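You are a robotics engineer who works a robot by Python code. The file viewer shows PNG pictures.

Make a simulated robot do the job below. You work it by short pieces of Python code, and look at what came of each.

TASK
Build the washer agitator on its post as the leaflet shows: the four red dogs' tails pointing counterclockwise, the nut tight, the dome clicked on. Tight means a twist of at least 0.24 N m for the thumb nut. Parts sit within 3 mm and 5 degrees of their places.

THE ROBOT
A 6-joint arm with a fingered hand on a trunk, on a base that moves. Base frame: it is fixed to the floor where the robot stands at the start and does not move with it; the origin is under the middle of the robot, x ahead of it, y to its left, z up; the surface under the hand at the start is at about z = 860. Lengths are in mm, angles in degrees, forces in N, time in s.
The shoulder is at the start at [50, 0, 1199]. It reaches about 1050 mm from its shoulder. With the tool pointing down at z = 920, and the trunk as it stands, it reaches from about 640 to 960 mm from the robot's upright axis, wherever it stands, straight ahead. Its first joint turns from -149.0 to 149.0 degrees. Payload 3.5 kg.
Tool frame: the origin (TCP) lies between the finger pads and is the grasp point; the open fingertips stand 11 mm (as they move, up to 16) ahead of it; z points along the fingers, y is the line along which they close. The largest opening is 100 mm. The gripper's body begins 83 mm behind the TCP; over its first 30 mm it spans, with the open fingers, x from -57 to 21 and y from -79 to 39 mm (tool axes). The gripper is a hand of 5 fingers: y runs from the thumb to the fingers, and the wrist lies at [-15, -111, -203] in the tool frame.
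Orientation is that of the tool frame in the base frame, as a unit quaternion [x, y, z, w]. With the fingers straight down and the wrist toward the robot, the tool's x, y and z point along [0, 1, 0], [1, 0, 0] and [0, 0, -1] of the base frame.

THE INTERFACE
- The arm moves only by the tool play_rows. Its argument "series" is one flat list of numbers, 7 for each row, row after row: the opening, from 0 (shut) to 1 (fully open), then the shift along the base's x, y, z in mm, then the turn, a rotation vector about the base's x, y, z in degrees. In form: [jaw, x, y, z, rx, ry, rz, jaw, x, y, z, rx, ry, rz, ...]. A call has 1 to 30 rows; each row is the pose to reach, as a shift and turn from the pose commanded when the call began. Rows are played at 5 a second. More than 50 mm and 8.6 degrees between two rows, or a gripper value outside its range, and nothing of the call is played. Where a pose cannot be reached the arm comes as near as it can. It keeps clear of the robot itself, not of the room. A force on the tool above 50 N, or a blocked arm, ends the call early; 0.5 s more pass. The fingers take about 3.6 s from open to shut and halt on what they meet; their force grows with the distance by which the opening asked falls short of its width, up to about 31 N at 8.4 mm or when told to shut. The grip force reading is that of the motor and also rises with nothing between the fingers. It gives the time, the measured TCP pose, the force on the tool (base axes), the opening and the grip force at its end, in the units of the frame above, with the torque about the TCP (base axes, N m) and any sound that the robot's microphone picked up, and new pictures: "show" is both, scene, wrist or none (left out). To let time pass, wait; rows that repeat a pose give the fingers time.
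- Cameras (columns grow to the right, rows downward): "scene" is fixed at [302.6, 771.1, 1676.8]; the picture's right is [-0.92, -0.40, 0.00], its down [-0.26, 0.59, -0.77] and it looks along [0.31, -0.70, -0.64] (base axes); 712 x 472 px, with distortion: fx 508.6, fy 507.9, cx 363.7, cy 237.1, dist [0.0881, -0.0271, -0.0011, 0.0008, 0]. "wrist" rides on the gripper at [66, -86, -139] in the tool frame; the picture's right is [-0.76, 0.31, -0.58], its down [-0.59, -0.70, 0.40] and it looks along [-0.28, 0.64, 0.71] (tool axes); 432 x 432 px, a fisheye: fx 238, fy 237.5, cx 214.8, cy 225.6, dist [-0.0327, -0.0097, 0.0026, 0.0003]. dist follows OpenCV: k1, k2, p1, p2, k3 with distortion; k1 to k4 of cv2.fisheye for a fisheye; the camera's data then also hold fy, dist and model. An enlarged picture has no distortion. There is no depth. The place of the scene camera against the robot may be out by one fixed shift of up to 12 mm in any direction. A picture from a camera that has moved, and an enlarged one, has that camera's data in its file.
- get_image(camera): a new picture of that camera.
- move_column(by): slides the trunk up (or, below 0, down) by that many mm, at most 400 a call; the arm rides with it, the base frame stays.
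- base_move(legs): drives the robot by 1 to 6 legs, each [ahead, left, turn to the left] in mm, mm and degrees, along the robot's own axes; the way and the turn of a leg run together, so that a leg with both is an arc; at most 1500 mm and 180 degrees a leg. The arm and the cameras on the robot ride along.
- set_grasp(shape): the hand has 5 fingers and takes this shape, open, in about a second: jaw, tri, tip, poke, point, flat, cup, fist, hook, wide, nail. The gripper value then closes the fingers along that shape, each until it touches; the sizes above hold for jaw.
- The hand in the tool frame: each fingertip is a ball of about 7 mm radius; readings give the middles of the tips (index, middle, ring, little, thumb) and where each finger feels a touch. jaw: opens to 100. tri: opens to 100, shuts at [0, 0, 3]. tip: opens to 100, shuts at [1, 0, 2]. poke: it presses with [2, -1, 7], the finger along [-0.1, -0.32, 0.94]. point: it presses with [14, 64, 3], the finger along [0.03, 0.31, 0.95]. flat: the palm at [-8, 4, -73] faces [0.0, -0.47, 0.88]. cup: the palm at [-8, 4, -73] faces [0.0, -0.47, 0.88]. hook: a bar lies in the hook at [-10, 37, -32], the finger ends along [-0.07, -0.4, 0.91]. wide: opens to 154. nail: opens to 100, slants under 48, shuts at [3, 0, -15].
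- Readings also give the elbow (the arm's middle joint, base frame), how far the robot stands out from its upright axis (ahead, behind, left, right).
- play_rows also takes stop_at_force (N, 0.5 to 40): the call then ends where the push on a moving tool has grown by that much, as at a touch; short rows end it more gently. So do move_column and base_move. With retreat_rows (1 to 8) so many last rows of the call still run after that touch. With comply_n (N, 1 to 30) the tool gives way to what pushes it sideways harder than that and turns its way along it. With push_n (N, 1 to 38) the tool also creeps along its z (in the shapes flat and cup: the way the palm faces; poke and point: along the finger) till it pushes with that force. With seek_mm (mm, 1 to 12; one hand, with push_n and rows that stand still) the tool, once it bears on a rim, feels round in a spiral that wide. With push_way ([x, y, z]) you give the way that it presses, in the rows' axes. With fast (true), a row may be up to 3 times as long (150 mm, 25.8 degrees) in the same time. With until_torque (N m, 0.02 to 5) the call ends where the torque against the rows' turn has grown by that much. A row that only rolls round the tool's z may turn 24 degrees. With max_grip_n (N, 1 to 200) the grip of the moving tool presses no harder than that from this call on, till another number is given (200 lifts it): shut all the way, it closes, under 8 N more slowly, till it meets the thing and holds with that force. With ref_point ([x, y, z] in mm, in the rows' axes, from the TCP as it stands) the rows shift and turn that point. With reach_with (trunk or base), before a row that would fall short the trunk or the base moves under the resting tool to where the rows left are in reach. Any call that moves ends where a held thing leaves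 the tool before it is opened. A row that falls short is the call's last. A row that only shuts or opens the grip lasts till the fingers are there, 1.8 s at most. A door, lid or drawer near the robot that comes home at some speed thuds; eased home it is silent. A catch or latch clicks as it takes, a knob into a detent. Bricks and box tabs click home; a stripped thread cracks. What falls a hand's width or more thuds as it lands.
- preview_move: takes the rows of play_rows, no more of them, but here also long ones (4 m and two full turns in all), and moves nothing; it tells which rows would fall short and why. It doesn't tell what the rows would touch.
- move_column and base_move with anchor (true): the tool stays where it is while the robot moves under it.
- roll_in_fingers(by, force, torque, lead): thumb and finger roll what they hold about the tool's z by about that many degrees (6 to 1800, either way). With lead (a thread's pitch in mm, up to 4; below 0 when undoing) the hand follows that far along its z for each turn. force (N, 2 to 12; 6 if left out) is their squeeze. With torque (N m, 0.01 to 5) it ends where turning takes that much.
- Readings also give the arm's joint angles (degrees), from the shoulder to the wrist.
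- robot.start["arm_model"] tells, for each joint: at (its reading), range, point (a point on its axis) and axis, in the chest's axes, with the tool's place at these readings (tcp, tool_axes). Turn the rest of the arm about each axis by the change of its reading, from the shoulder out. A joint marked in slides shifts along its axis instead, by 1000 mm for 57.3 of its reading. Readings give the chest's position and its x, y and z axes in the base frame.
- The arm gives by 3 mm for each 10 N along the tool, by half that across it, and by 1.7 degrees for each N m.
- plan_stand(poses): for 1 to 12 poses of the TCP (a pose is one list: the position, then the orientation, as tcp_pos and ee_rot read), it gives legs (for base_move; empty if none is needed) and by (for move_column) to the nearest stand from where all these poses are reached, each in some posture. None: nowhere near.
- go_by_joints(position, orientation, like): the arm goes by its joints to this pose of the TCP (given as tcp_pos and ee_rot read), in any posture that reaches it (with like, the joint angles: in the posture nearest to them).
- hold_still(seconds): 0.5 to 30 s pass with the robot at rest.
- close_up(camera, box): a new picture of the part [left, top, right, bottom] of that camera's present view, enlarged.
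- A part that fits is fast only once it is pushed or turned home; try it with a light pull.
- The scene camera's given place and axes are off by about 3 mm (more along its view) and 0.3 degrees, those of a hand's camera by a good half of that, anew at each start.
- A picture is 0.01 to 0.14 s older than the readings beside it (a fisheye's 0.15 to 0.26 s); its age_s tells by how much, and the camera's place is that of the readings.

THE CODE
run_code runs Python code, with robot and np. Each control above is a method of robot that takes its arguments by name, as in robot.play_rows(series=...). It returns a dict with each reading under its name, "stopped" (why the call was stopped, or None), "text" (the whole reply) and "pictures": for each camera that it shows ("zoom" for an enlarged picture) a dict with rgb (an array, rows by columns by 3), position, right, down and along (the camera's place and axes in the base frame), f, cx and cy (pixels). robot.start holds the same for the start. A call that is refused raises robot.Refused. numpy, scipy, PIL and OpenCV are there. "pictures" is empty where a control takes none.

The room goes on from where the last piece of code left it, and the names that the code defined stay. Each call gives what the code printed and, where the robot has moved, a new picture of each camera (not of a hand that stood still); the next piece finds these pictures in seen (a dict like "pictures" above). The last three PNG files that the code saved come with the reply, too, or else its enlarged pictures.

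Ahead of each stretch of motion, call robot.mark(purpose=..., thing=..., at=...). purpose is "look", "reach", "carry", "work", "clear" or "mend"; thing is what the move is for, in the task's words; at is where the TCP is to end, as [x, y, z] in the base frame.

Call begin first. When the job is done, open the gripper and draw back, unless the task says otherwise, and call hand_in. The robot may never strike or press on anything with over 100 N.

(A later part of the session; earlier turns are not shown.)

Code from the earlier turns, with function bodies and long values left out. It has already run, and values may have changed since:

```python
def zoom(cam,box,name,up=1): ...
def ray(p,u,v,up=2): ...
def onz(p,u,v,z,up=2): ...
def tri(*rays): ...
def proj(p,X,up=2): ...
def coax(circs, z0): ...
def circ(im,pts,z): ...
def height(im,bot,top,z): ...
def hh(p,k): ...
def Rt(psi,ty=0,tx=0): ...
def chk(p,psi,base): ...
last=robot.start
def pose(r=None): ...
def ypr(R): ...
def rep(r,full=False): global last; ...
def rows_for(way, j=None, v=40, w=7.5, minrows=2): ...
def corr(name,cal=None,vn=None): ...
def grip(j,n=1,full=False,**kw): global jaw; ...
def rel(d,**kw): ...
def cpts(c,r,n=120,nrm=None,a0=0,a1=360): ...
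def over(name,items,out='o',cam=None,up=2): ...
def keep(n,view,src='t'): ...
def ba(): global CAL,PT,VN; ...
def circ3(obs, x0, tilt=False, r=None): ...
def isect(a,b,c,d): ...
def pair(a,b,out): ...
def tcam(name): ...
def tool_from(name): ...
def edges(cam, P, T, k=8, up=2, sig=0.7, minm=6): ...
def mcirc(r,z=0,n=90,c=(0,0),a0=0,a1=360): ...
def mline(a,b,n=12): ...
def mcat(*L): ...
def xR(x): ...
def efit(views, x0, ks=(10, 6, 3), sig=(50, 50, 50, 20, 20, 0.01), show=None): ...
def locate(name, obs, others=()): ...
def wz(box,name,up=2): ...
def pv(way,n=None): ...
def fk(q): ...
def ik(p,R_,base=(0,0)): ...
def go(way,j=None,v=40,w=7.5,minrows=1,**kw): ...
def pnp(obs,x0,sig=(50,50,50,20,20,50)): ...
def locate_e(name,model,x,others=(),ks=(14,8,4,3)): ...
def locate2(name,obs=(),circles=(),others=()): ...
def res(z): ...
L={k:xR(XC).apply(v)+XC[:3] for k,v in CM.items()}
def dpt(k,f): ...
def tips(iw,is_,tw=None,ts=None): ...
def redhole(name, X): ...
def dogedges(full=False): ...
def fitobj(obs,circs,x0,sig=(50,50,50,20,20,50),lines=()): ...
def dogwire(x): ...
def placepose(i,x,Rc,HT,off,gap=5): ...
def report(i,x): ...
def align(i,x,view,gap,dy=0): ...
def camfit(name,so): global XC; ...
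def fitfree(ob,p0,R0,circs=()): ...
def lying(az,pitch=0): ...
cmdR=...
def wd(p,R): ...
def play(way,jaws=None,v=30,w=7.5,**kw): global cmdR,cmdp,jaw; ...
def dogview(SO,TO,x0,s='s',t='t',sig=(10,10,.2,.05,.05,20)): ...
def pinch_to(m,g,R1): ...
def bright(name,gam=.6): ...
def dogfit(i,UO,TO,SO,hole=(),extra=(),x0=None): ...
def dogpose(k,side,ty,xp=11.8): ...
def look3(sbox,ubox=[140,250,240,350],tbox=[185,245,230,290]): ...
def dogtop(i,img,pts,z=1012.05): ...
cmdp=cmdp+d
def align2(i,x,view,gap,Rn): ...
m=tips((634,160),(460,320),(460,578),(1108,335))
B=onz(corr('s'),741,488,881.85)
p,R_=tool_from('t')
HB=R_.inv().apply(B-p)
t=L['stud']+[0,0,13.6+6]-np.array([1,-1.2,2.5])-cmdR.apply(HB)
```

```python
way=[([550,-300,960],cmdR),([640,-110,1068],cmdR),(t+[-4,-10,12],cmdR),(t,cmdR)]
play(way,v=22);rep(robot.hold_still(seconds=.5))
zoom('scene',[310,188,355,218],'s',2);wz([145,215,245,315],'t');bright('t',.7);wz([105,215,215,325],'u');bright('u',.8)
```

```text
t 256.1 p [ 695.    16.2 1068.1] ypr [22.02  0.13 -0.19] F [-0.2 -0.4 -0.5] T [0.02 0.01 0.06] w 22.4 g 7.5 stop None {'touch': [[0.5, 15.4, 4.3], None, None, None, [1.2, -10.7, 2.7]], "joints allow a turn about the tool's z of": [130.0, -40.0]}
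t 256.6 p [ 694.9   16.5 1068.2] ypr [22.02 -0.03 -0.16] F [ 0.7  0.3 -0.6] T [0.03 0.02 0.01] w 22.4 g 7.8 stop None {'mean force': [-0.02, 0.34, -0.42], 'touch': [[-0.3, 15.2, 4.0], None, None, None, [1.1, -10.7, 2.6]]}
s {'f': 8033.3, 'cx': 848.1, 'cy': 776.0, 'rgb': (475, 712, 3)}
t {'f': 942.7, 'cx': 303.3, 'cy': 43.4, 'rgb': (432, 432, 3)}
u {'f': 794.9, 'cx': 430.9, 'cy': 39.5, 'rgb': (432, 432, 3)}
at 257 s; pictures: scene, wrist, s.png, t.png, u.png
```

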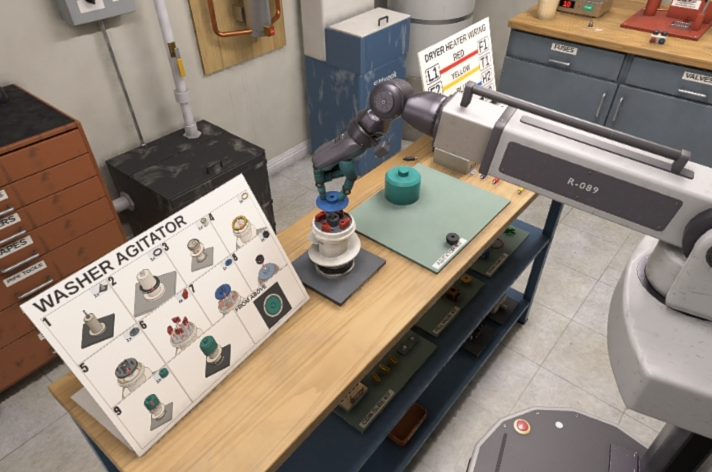

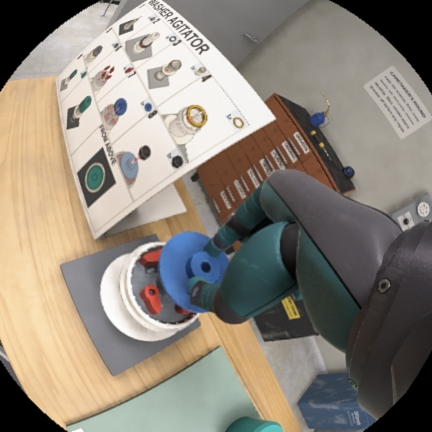

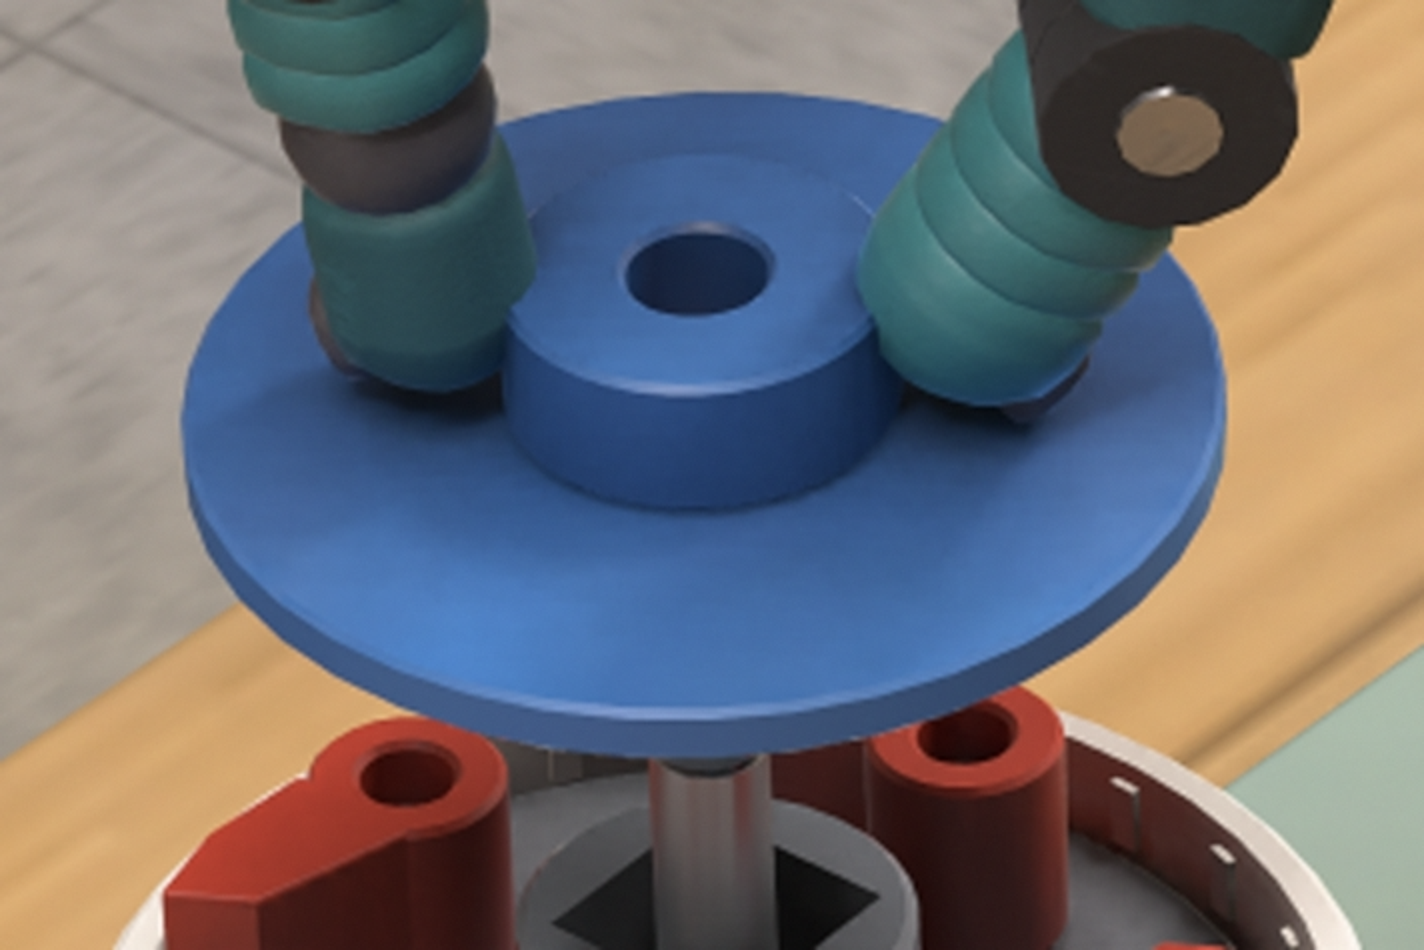

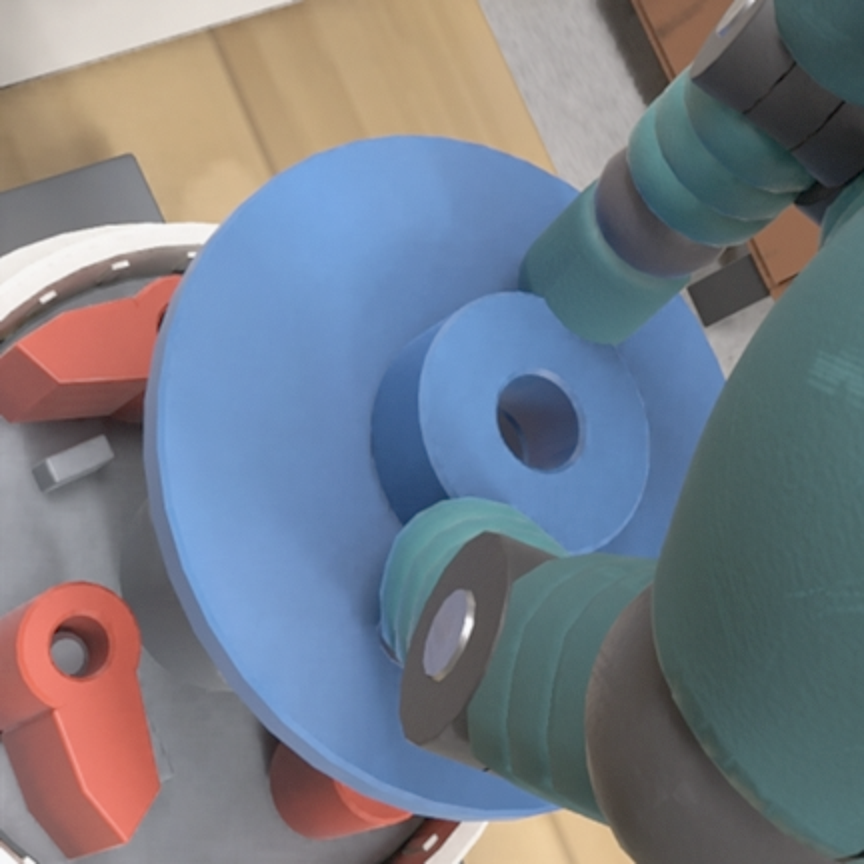

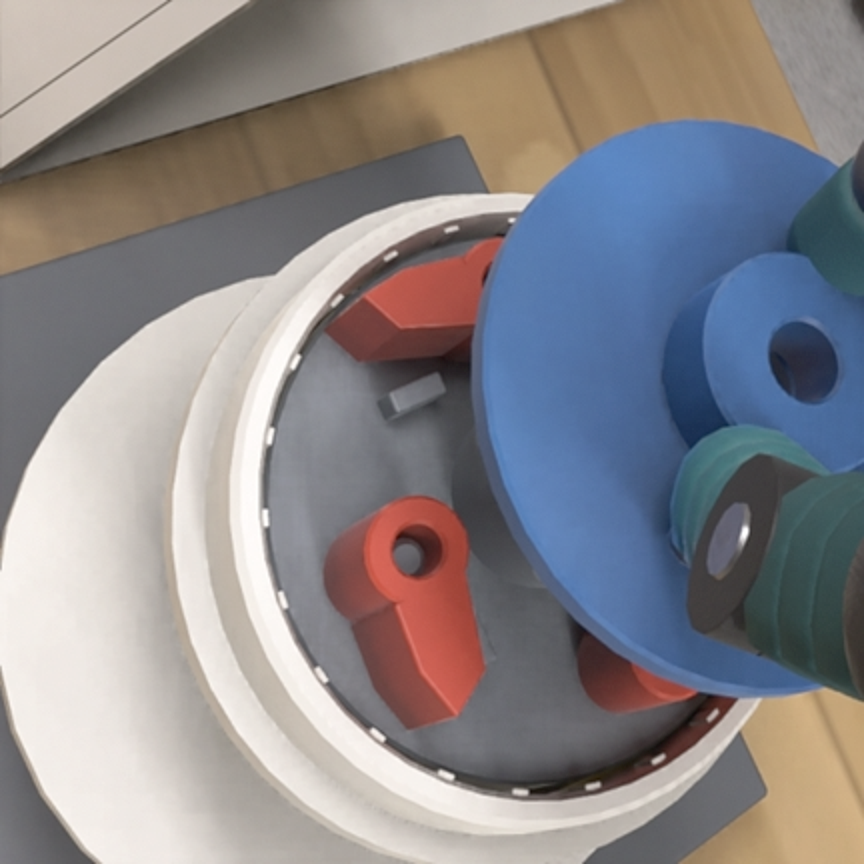

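```python
cc=corr('c');z=1012.1
locate2('u',[('u',onz(cc,611,754,z),(362,295)),('u',onz(cc,636,692,z),(402,328)),('u',onz(cc,1015,538,z),(416,549)),('u',onz(cc,1255,413,z),(457,717)),('u',onz(cc,1162,404,z),(486,666))],others=('t',))
Hh,e=tri(ray(corr('t'),541,422),ray(corr('s'),697,268));p,R_=tool_from('t')
print(Hh-L['stud'],e[0],'by HB',p+R_.apply(HB)-L['stud'],'OFF',p-cmdp)
```

```text
view [-0.2  -0.93  0.78 -0.05  0.01 -0.03] [ 0.49 -0.43 -2.83 -0.59  4.68 -0.14 -0.64 -2.62 -1.66  3.84]
[-0.73 -0.54 18.37] [ 0.02 -0.    0.02] by HB [-0.62 -0.27 18.08] OFF [ 0.37 -1.48  0.96]
at 257 s; pictures: none, as the robot has not moved
```

```python
t0=cmdp.copy()
go([(cmdp+[.7,.45,-3],cmdR),(cmdp+[.75,.3,-38.6],cmdR)],v=4,stop_at_force=3);print(cmdp-t0,last['fingertips'])
zoom('scene',[310,203,355,233],'s',2);wz([145,215,245,315],'t');bright('t',.7)
```

```text
t 259.3 p [ 696.2   17.  1030.6] ypr [22.02  0.13 -0.19] F [0.1 0.6 0.7] T [ 0.01  0.01 -0.01] w 22.7 g 7.6 stop None {'touch': [[-0.5, 13.9, 3.8], None, None, None, [1.4, -11.2, 3.2]], "joints allow a turn about the tool's z of": [140.0, -100.0]}
[  0.75   0.3  -38.6 ] [[-0.2, 19.1, 3.8], [-7.1, -16.6, -49.0], [-22.6, -19.0, -54.6], [-30.8, -17.0, -62.4], [0.7, -17.0, 2.8]]
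s {'f': 8047.4, 'cx': 849.0, 'cy': 539.8, 'rgb': (475, 712, 3)}
t {'f': 942.7, 'cx': 303.3, 'cy': 43.4, 'rgb': (432, 432, 3)}
at 259 s; pictures: scene, wrist, s.png, t.png
```

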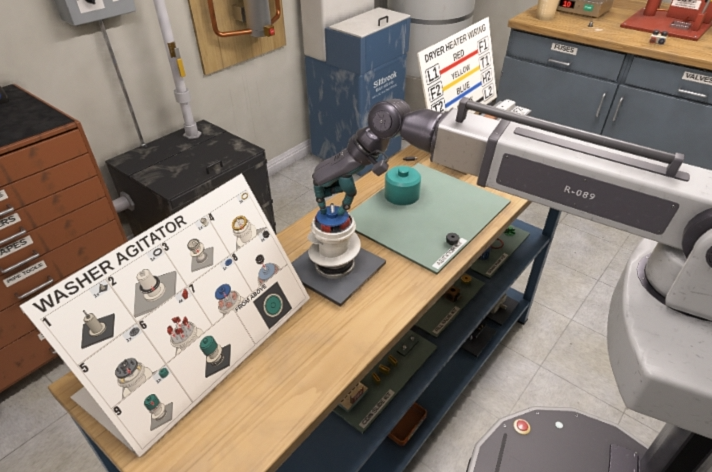

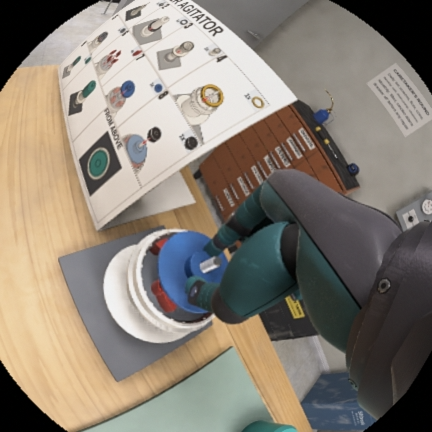

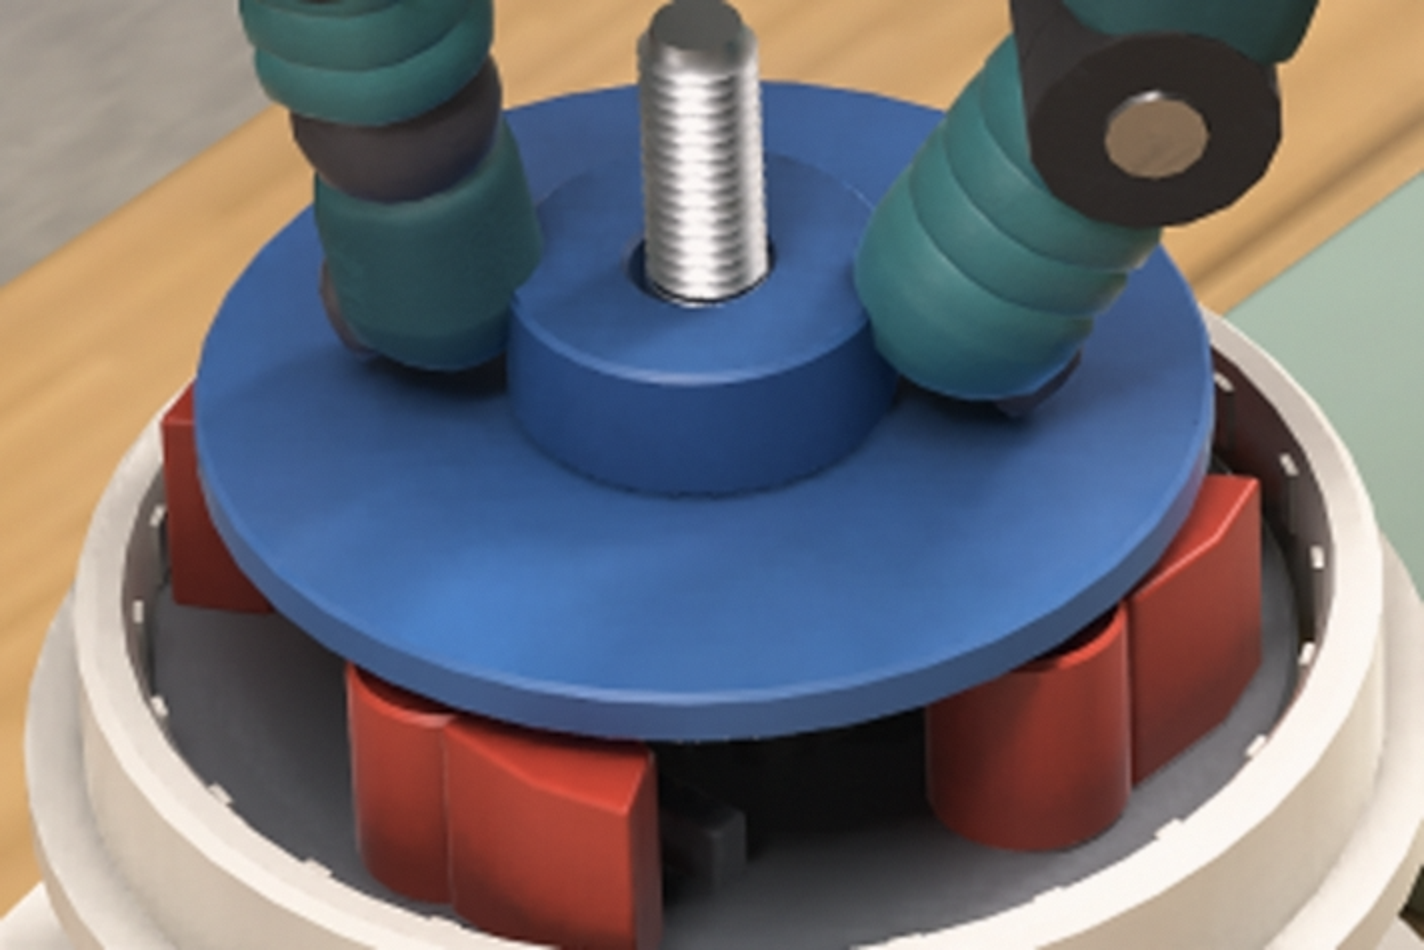

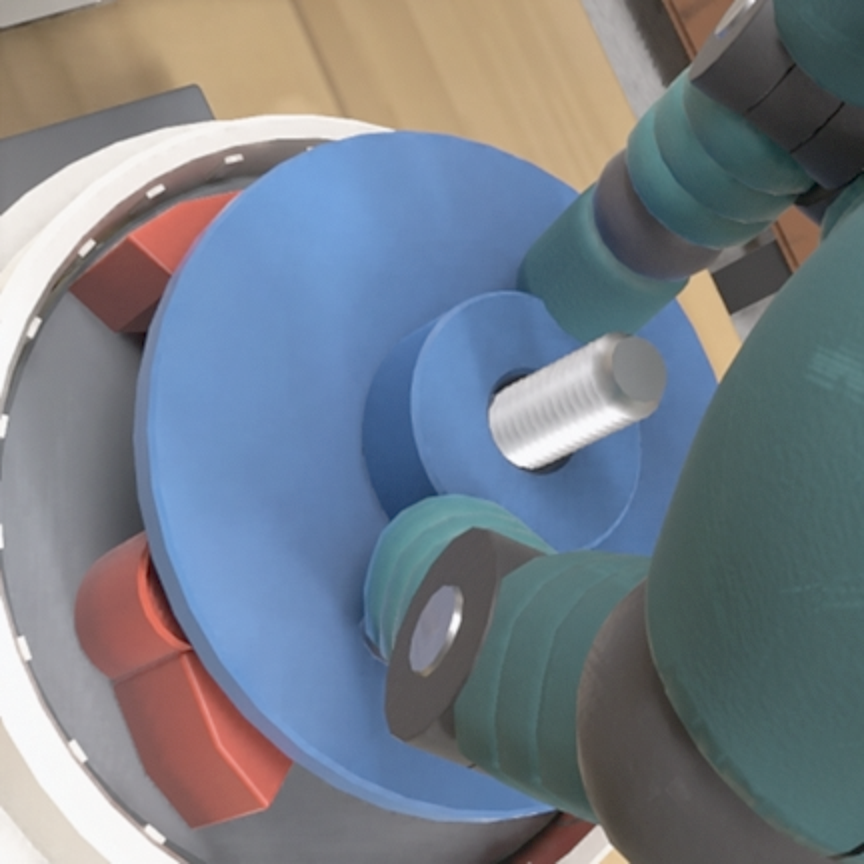

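```python
cs=corr('s');o_,d_=ray(cs,701,262);k=((L['stud']-o_)[:2]@d_[:2])/(d_[:2]@d_[:2]);print('hub top',o_+k*d_)
zoom('scene',[432,225,474,253],'n',2);bright('n',.55)
zoom('scene',[245,248,290,290],'l8',2);zoom('scene',[190,330,240,380],'l9',2);
```

```text
hub top [ 698.85   20.93 1027.79]
n {'f': 8207.0, 'cx': -1079.6, 'cy': 206.4, 'rgb': (475, 712, 3)}
l8 {'f': 5751.1, 'cx': 1440.1, 'cy': -123.3, 'rgb': (475, 712, 3)}
l9 {'f': 4866.3, 'cx': 1763.5, 'cy': -881.0, 'rgb': (475, 712, 3)}
at 259 s; pictures: n.png, l8.png, l9.png
```

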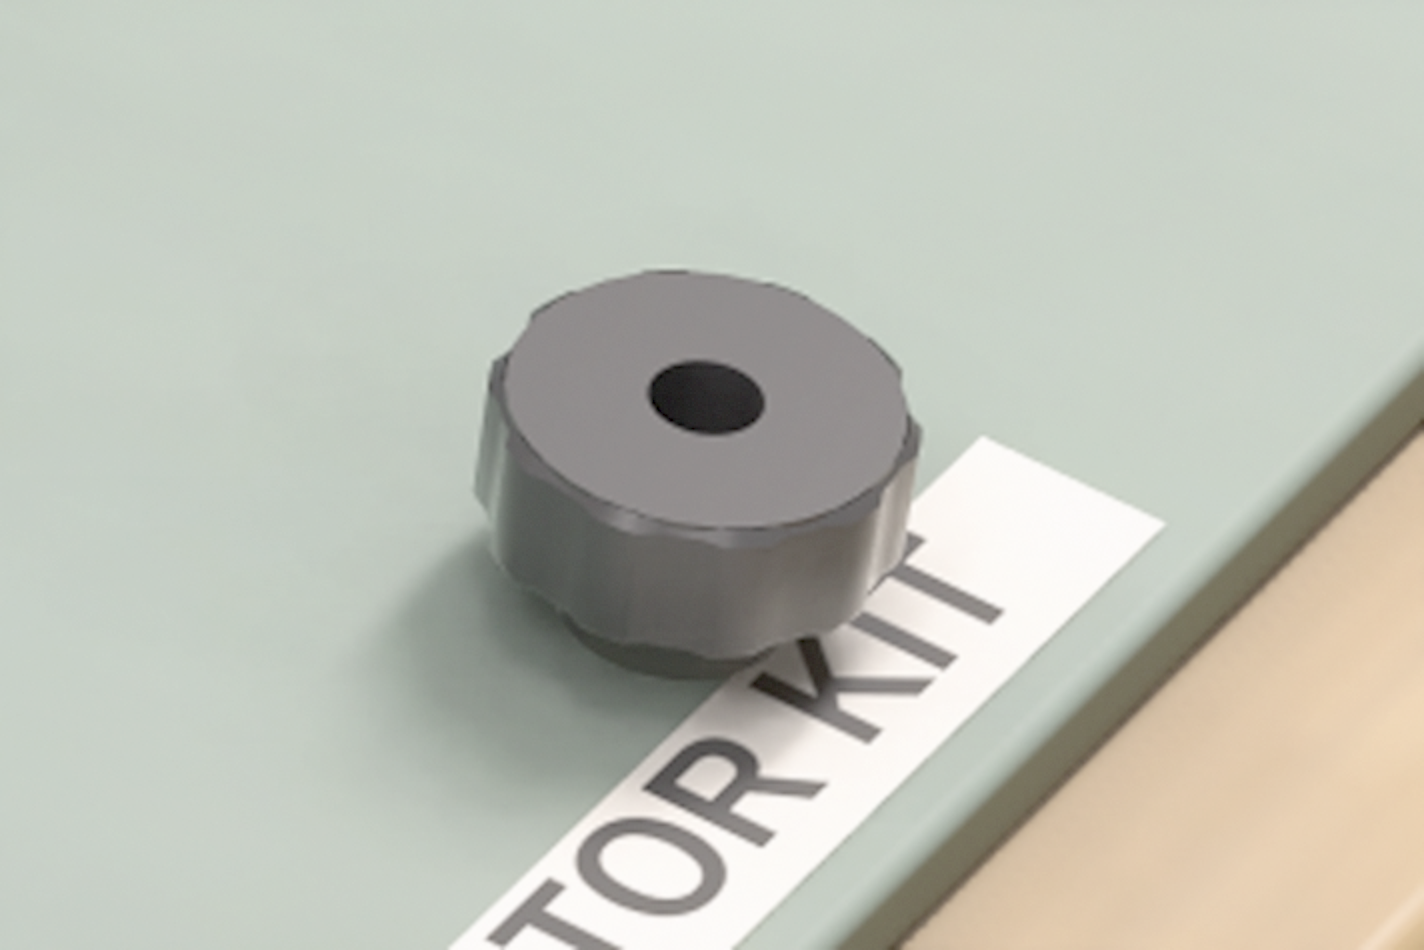

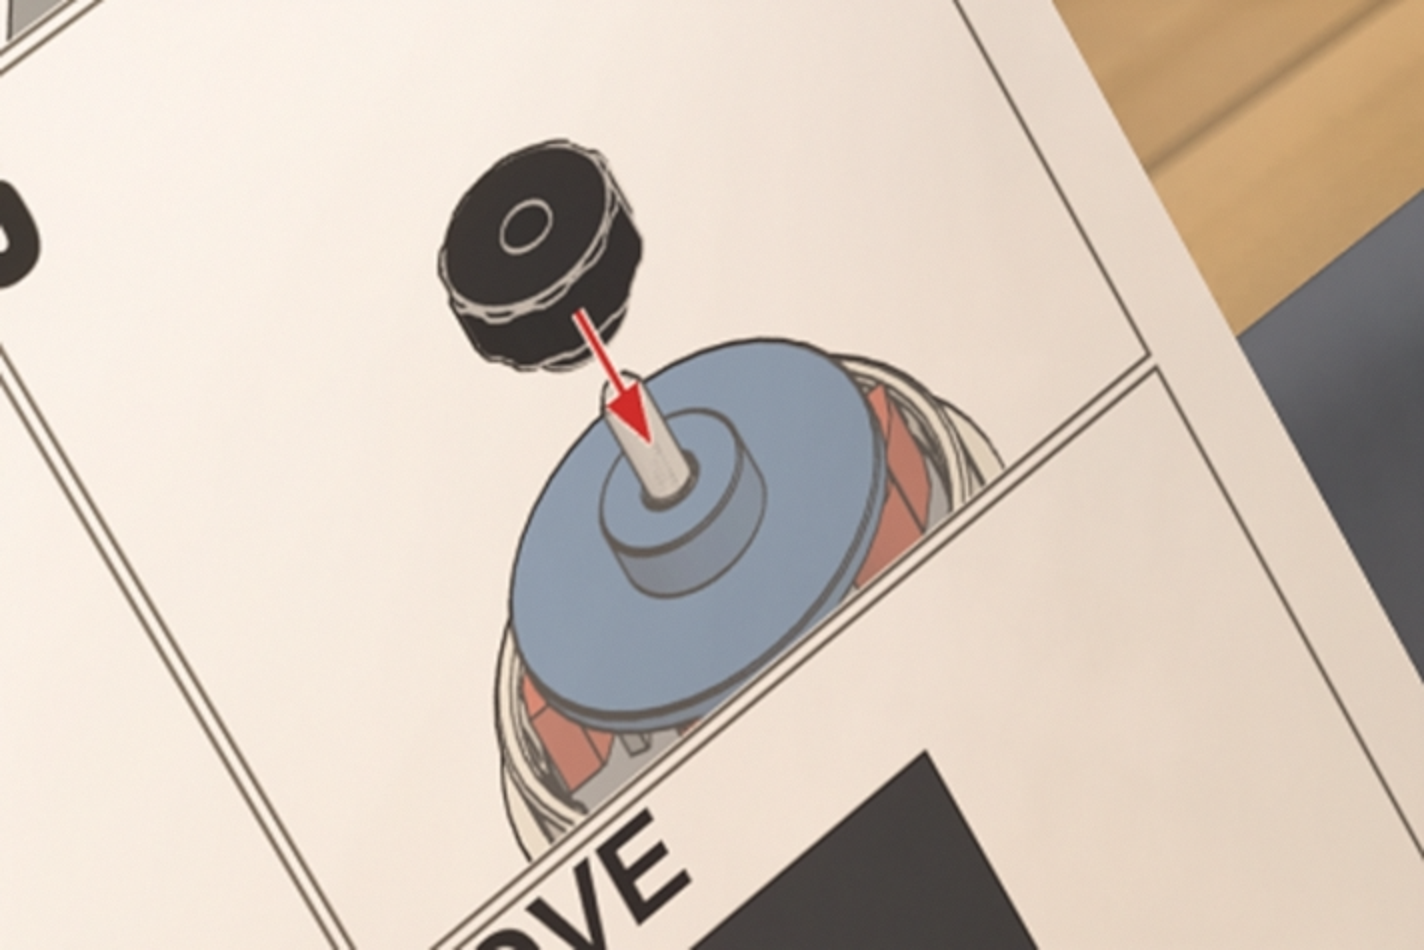

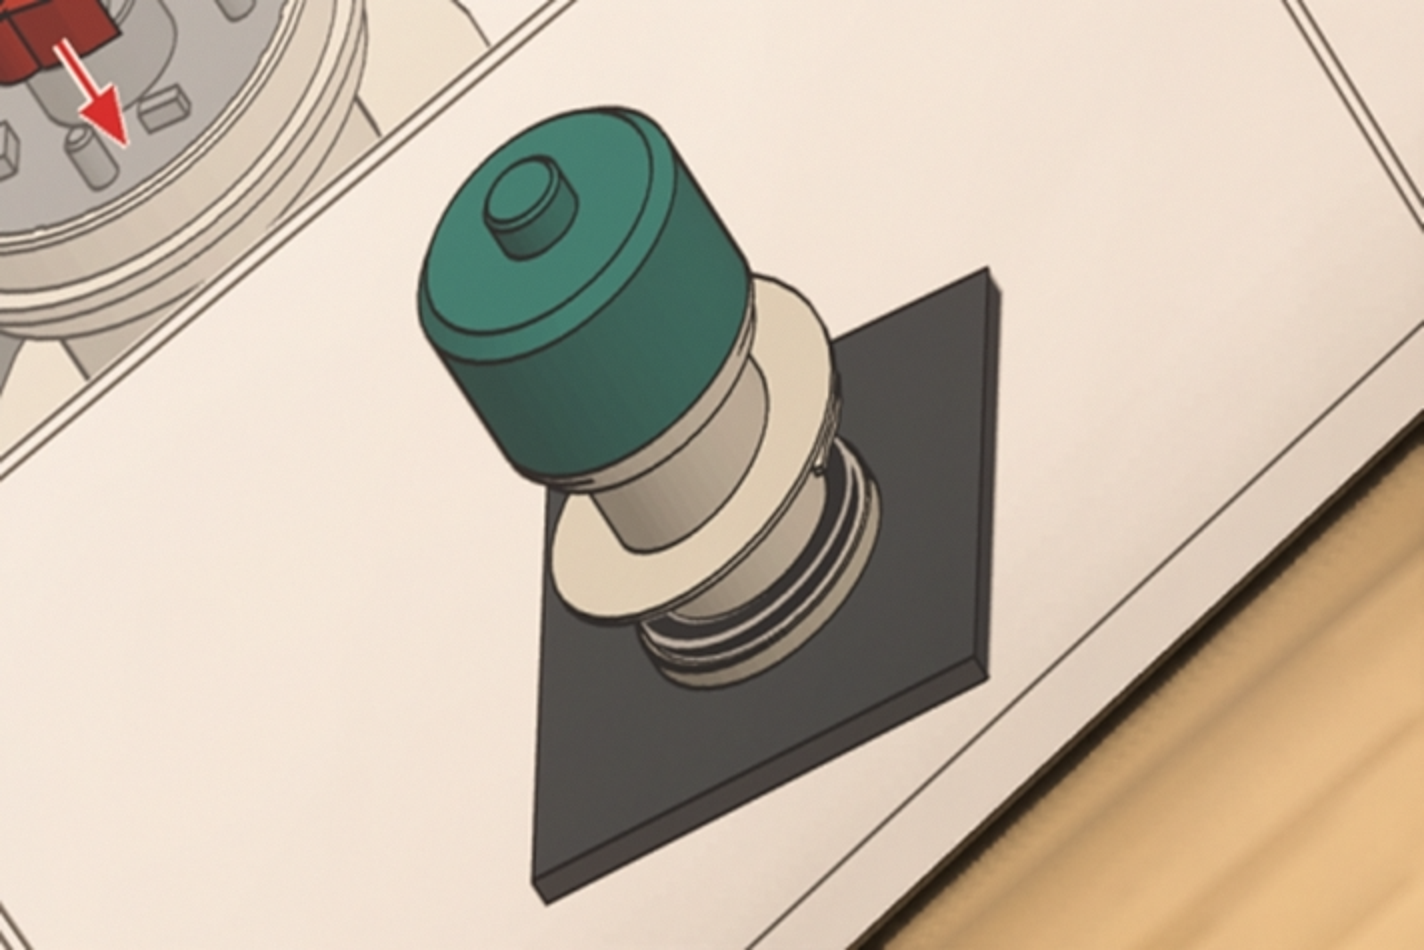

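```python
N=onz(corr('n'),706,397,888.6);print(N)
R1=Rt(72,0);t=N+[0,0,-6.5]-np.array([3.5,-2,2])-R1.apply([2.2,4.0,6.8]);print(t)
way=[(cmdp+[0,0,42],cmdR),([640,-70,1045],Rt(35,-5)),([550,-155,960],Rt(58,-3)),(t+[6,0,36],R1),(t+[0,0,22],R1)]
print([int(wd(*w_)) for w_ in way])
Y=rows_for(way,None,22,7.5,1);tx=robot.preview_move(series=Y.ravel().tolist())['text'];print(tx,Y[:5,1:4].round(1))
```

```text
[ 478.56 -169.58  888.6 ]
[ 475.91 -172.06  886.9 ]
[551, 514, 509, 502, 499]
every row is in reach
fingertips at the last pose, as now bent (base frame): [[483.0, -155.0, 904.0], [480.0, -190.0, 957.0], [494.0, -198.0, 963.0], [502.0, -198.0, 971.0], [471.0, -189.0, 905.0]] [[  0.    0.    7.3]
 [ -0.3  -0.5  21.2]
 [ -4.4  -7.   33.2]
 [-12.1 -19.6  36. ]
 [-23.3 -37.6  30.5]]
at 259 s; pictures: scene, wrist
```

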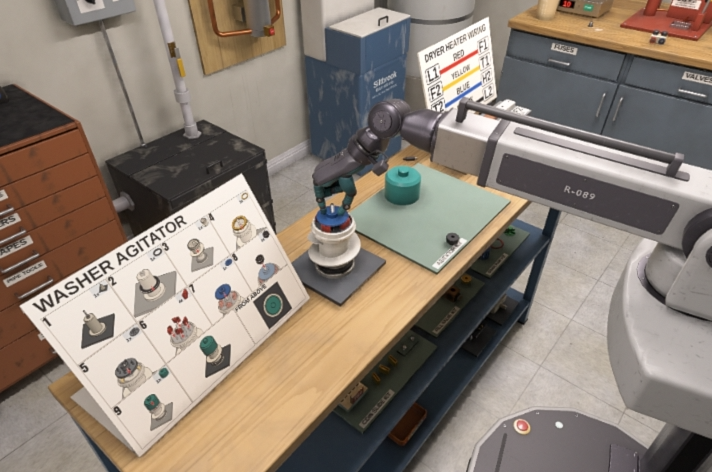

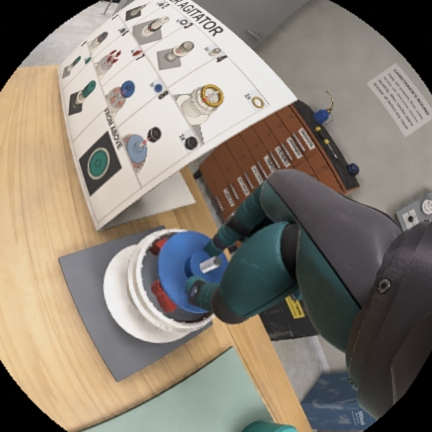

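```python
robot.mark(purpose='clear',thing='blue cover',at=(cmdp+[0,0,42]).tolist())
grip(.47,1)
robot.mark(purpose='reach',thing='thumb nut',at=t.tolist())
play(way,v=22);rep(robot.hold_still(seconds=.5));print(last['fingertips'])
zoom('scene',[310,201,355,231],'c',2);zoom('scene',[430,219,475,249],'s',2);bright('s',.7);wz([145,225,245,325],'t');bright('t',.6)
```

```text
t 261.0 p [ 696.2   17.  1030.7] ypr [22.02 -0.03 -0.16] F [0.2 0.4 0.2] T [0.01 0.01 0.01] w 48.7 g 0.1 stop None {'mean force': [0.06, 0.14, -0.09], "joints allow a turn about the tool's z of": [140.0, -100.0]}
tips [[-1.1, 29.8, 4.1], [-9.0, -12.1, -34.2], [-24.4, -17.3, -42.3], [-34.2, -15.6, -50.1], [0.1, -30.6, 3.0]]
t 265.9 p [ 477.  -173.7  908.2] ypr [72.17  0.23  0.04] F [-0.9 -1.1 -0.5] T [ 0.    0.04 -0.01] w 48.3 g 0.1 stop None {"joints allow a turn about the tool's z of": [10.0, -60.0]}
t 266.4 p [ 477.  -173.7  908.3] ypr [72.17  0.23  0.04] F [0.6 0.4 0.9] T [-0.01  0.05  0.01] w 48.3 g 0.1 stop None {'mean force': [-0.02, 0.14, 0.34]}
[[-1.1, 29.8, 4.1], [-8.7, -12.2, -32.1], [-23.6, -15.7, -41.1], [-33.3, -15.5, -49.1], [0.1, -30.6, 3.0]]
c {'f': 8047.4, 'cx': 849.0, 'cy': 571.2, 'rgb': (475, 712, 3)}
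s {'f': 8054.6, 'cx': -1044.8, 'cy': 285.7, 'rgb': (475, 712, 3)}
t {'f': 924.5, 'cx': 303.2, 'cy': 2.4, 'rgb': (432, 432, 3)}
at 266 s; pictures: scene, wrist, c.png, s.png, t.png
```

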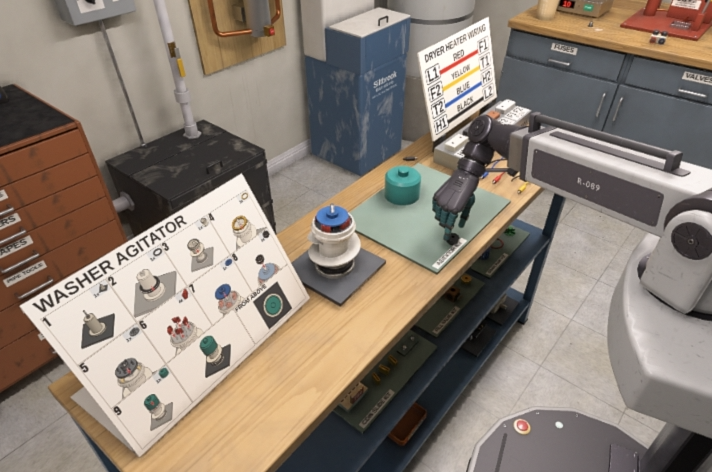

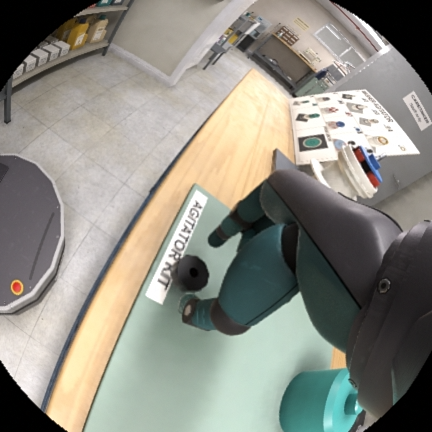

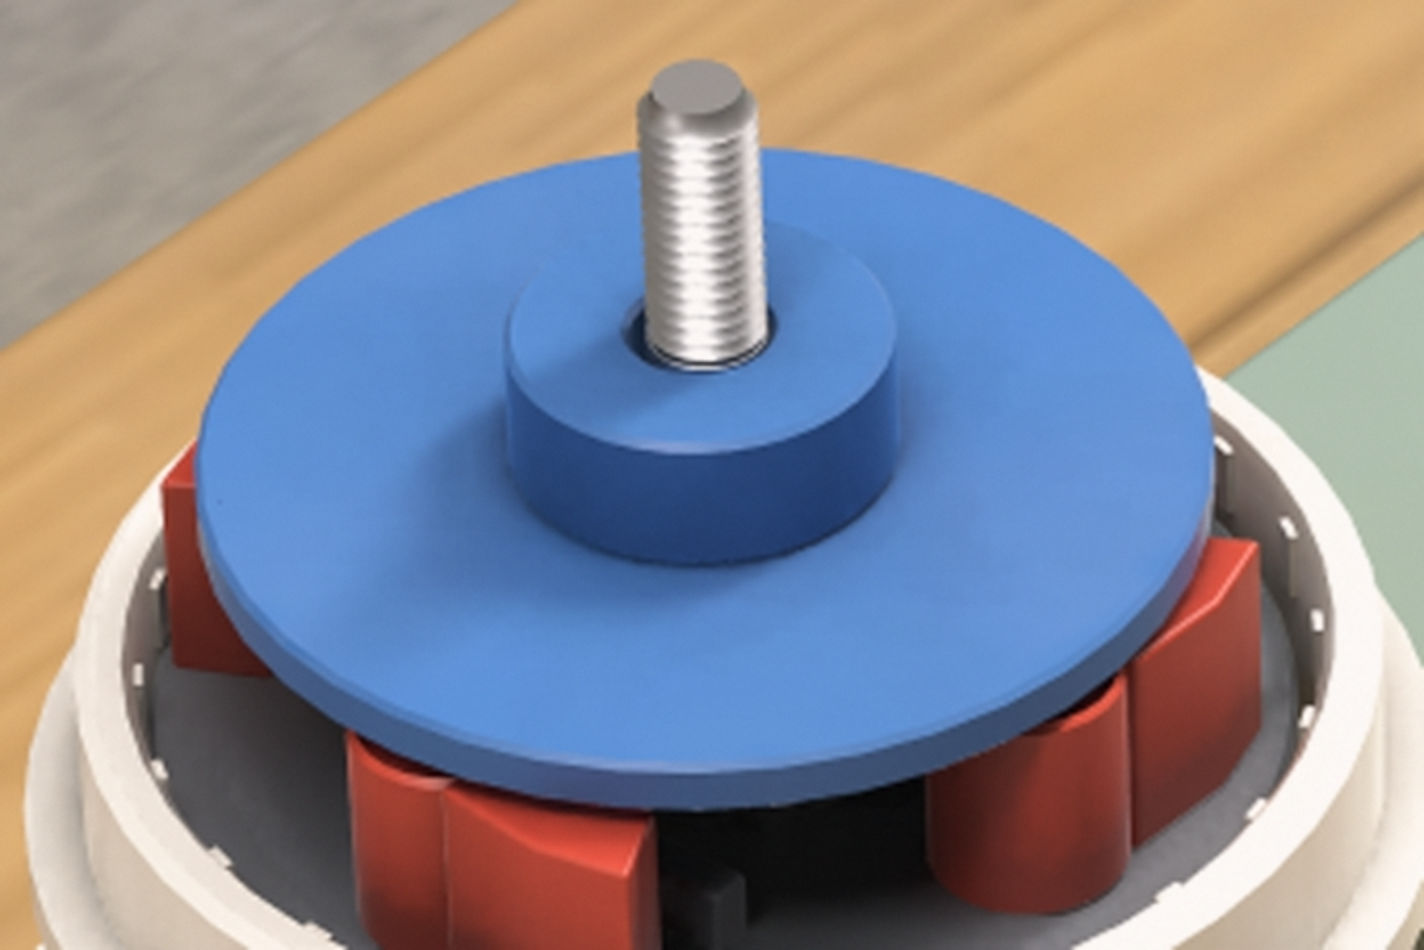

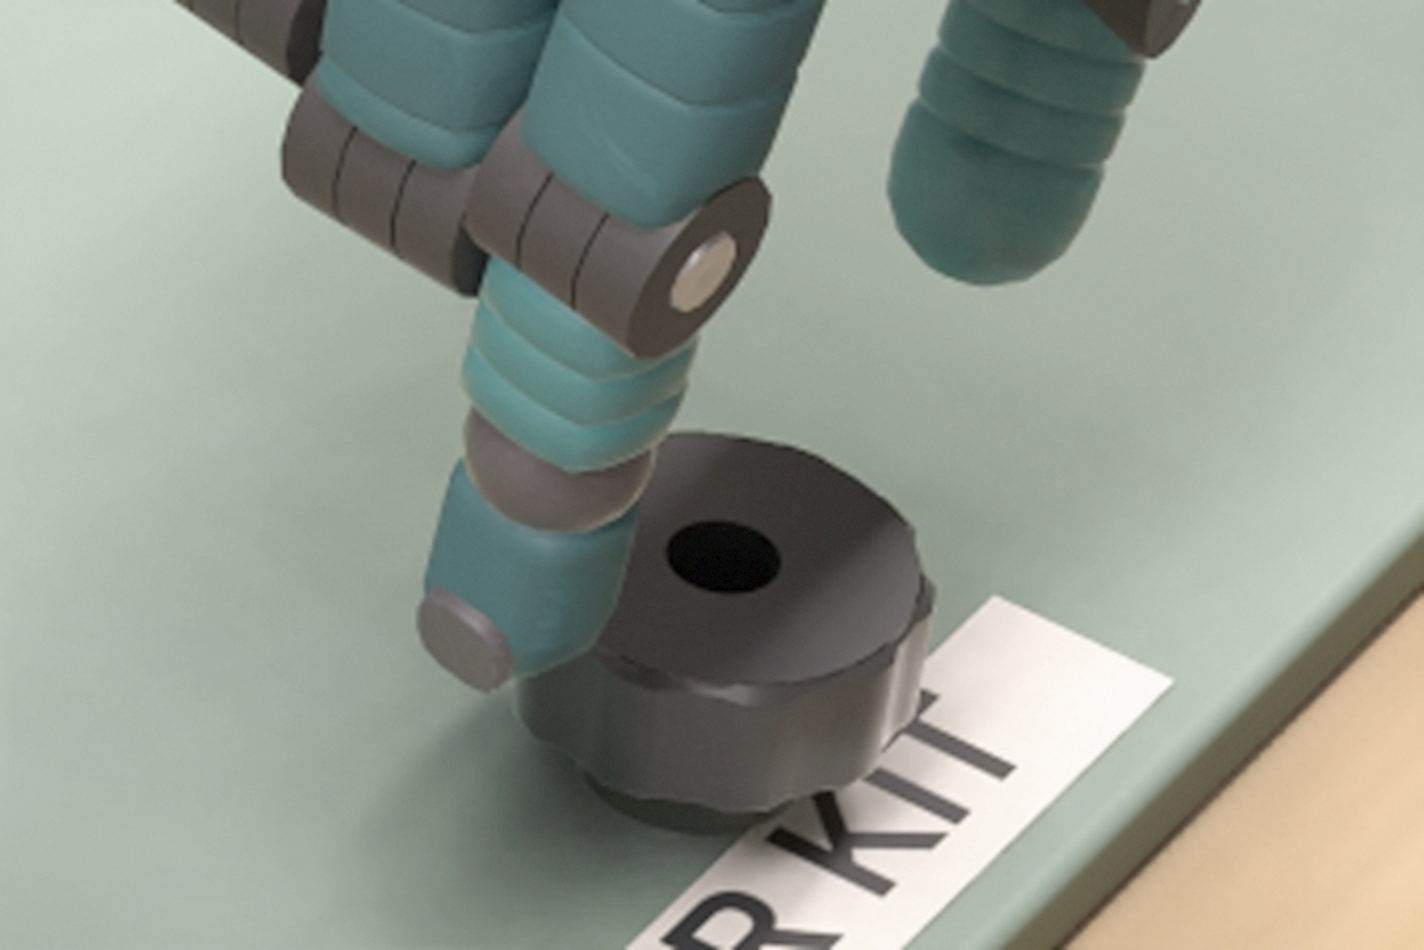

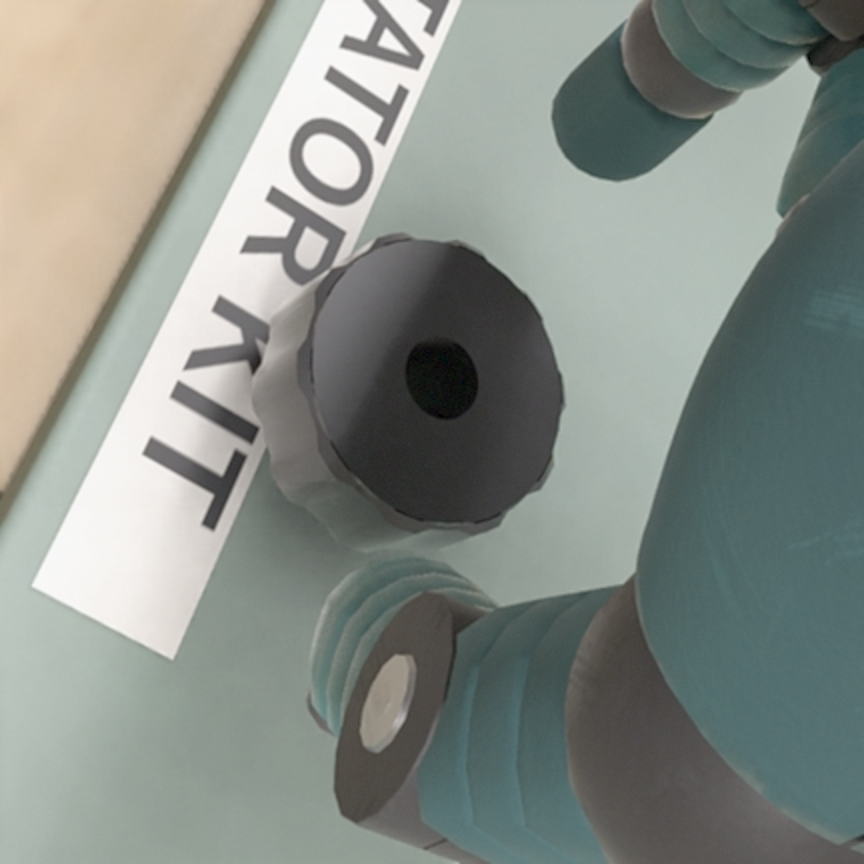

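```python
o_,d_=ray(corr('c'),699,329);k=((L['stud']-o_)[:2]@d_[:2])/(d_[:2]@d_[:2]);print('hub top',o_+k*d_)
cs=corr('s');N=onz(cs,723,556,888.6)
locate2('t',[('t',N,(441,378)),('t',onz(cs,1174,681,868.4),(32,585)),('t',onz(cs,995,594,868.4),(173,660))])
m=tips((618,117),(524,580),(392,642),(995,180));p,R_=tool_from('t');print('nut in tool',R_.inv().apply(N-p))
t=pinch_to(p+R_.apply([2.0,4.0,.4]),N,R1);print(t-cmdp)
if np.linalg.norm((t-cmdp)[:2])<4 and abs(t[2]-cmdp[2]+22)<2.5:
    robot.mark(purpose='reach',thing='thumb nut',at=t.tolist())
    go([(t+[0,0,13],R1),(t,R1)],v=10)
    grip(0,2,max_grip_n=8)
    zoom('scene',[430,222,475,252],'s',2);bright('s',.7);wz([155,220,245,310],'t');bright('t',.6)
```

```text
hub top [ 698.98   21.   1027.45]
view [ 0.24 -1.4   1.9  -0.15 -0.11  0.1 ] [ 0.23 -2.02  1.29  0.6  -1.42  1.37]
OFF [ 3.22 -2.82  2.89] [72.    0.24  0.17]
I [ 487.72 -142.12  904.34] [-0.2   0.04 -0.1 ] [ 1.92 33.83  7.36]
T [ 468.   -200.83  905.28] [ 0.33 -0.07  0.16] [  2.55 -28.1    6.6 ]
mid [ 477.86 -171.48  904.81] by PIN [ 477.47 -171.84  905.4 ]
nut in tool [ 2.13  4.91 23.19]
[  0.05   0.88 -22.79]
t 267.7 p [ 479.4 -172.2  885.8] ypr [72.17  0.23  0.04] F [ 0.1 -0.1  0.2] T [ 0.   -0.01  0.  ] w 48.3 g 0.1 stop None {"joints allow a turn about the tool's z of": [10.0, -70.0]}
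t 269.6 p [ 479.3 -172.1  885.9] ypr [72.17  0.23  0.04] F [0.2 0.6 0.4] T [ 0.03 -0.01 -0.03] w 28.6 g 7.7 stop None {'mean force': [-0.18, 0.04, -0.12], 'touch': [[0.5, 12.9, 3.5], None, None, None, [0.2, -16.4, 2.0]], "joints allow a turn about the tool's z of": [10.0, -70.0]}
tips [[0.3, 18.7, 3.9], [-8.7, -14.9, -41.6], [-23.8, -18.9, -47.8], [-32.6, -16.8, -58.5], [1.5, -23.6, 2.6]]
s {'f': 8054.6, 'cx': -1044.8, 'cy': 239.2, 'rgb': (475, 712, 3)}
t {'f': 1061.7, 'cx': 288.3, 'cy': 25.5, 'rgb': (432, 432, 3)}
at 270 s; pictures: scene, wrist, s.png, t.png
```

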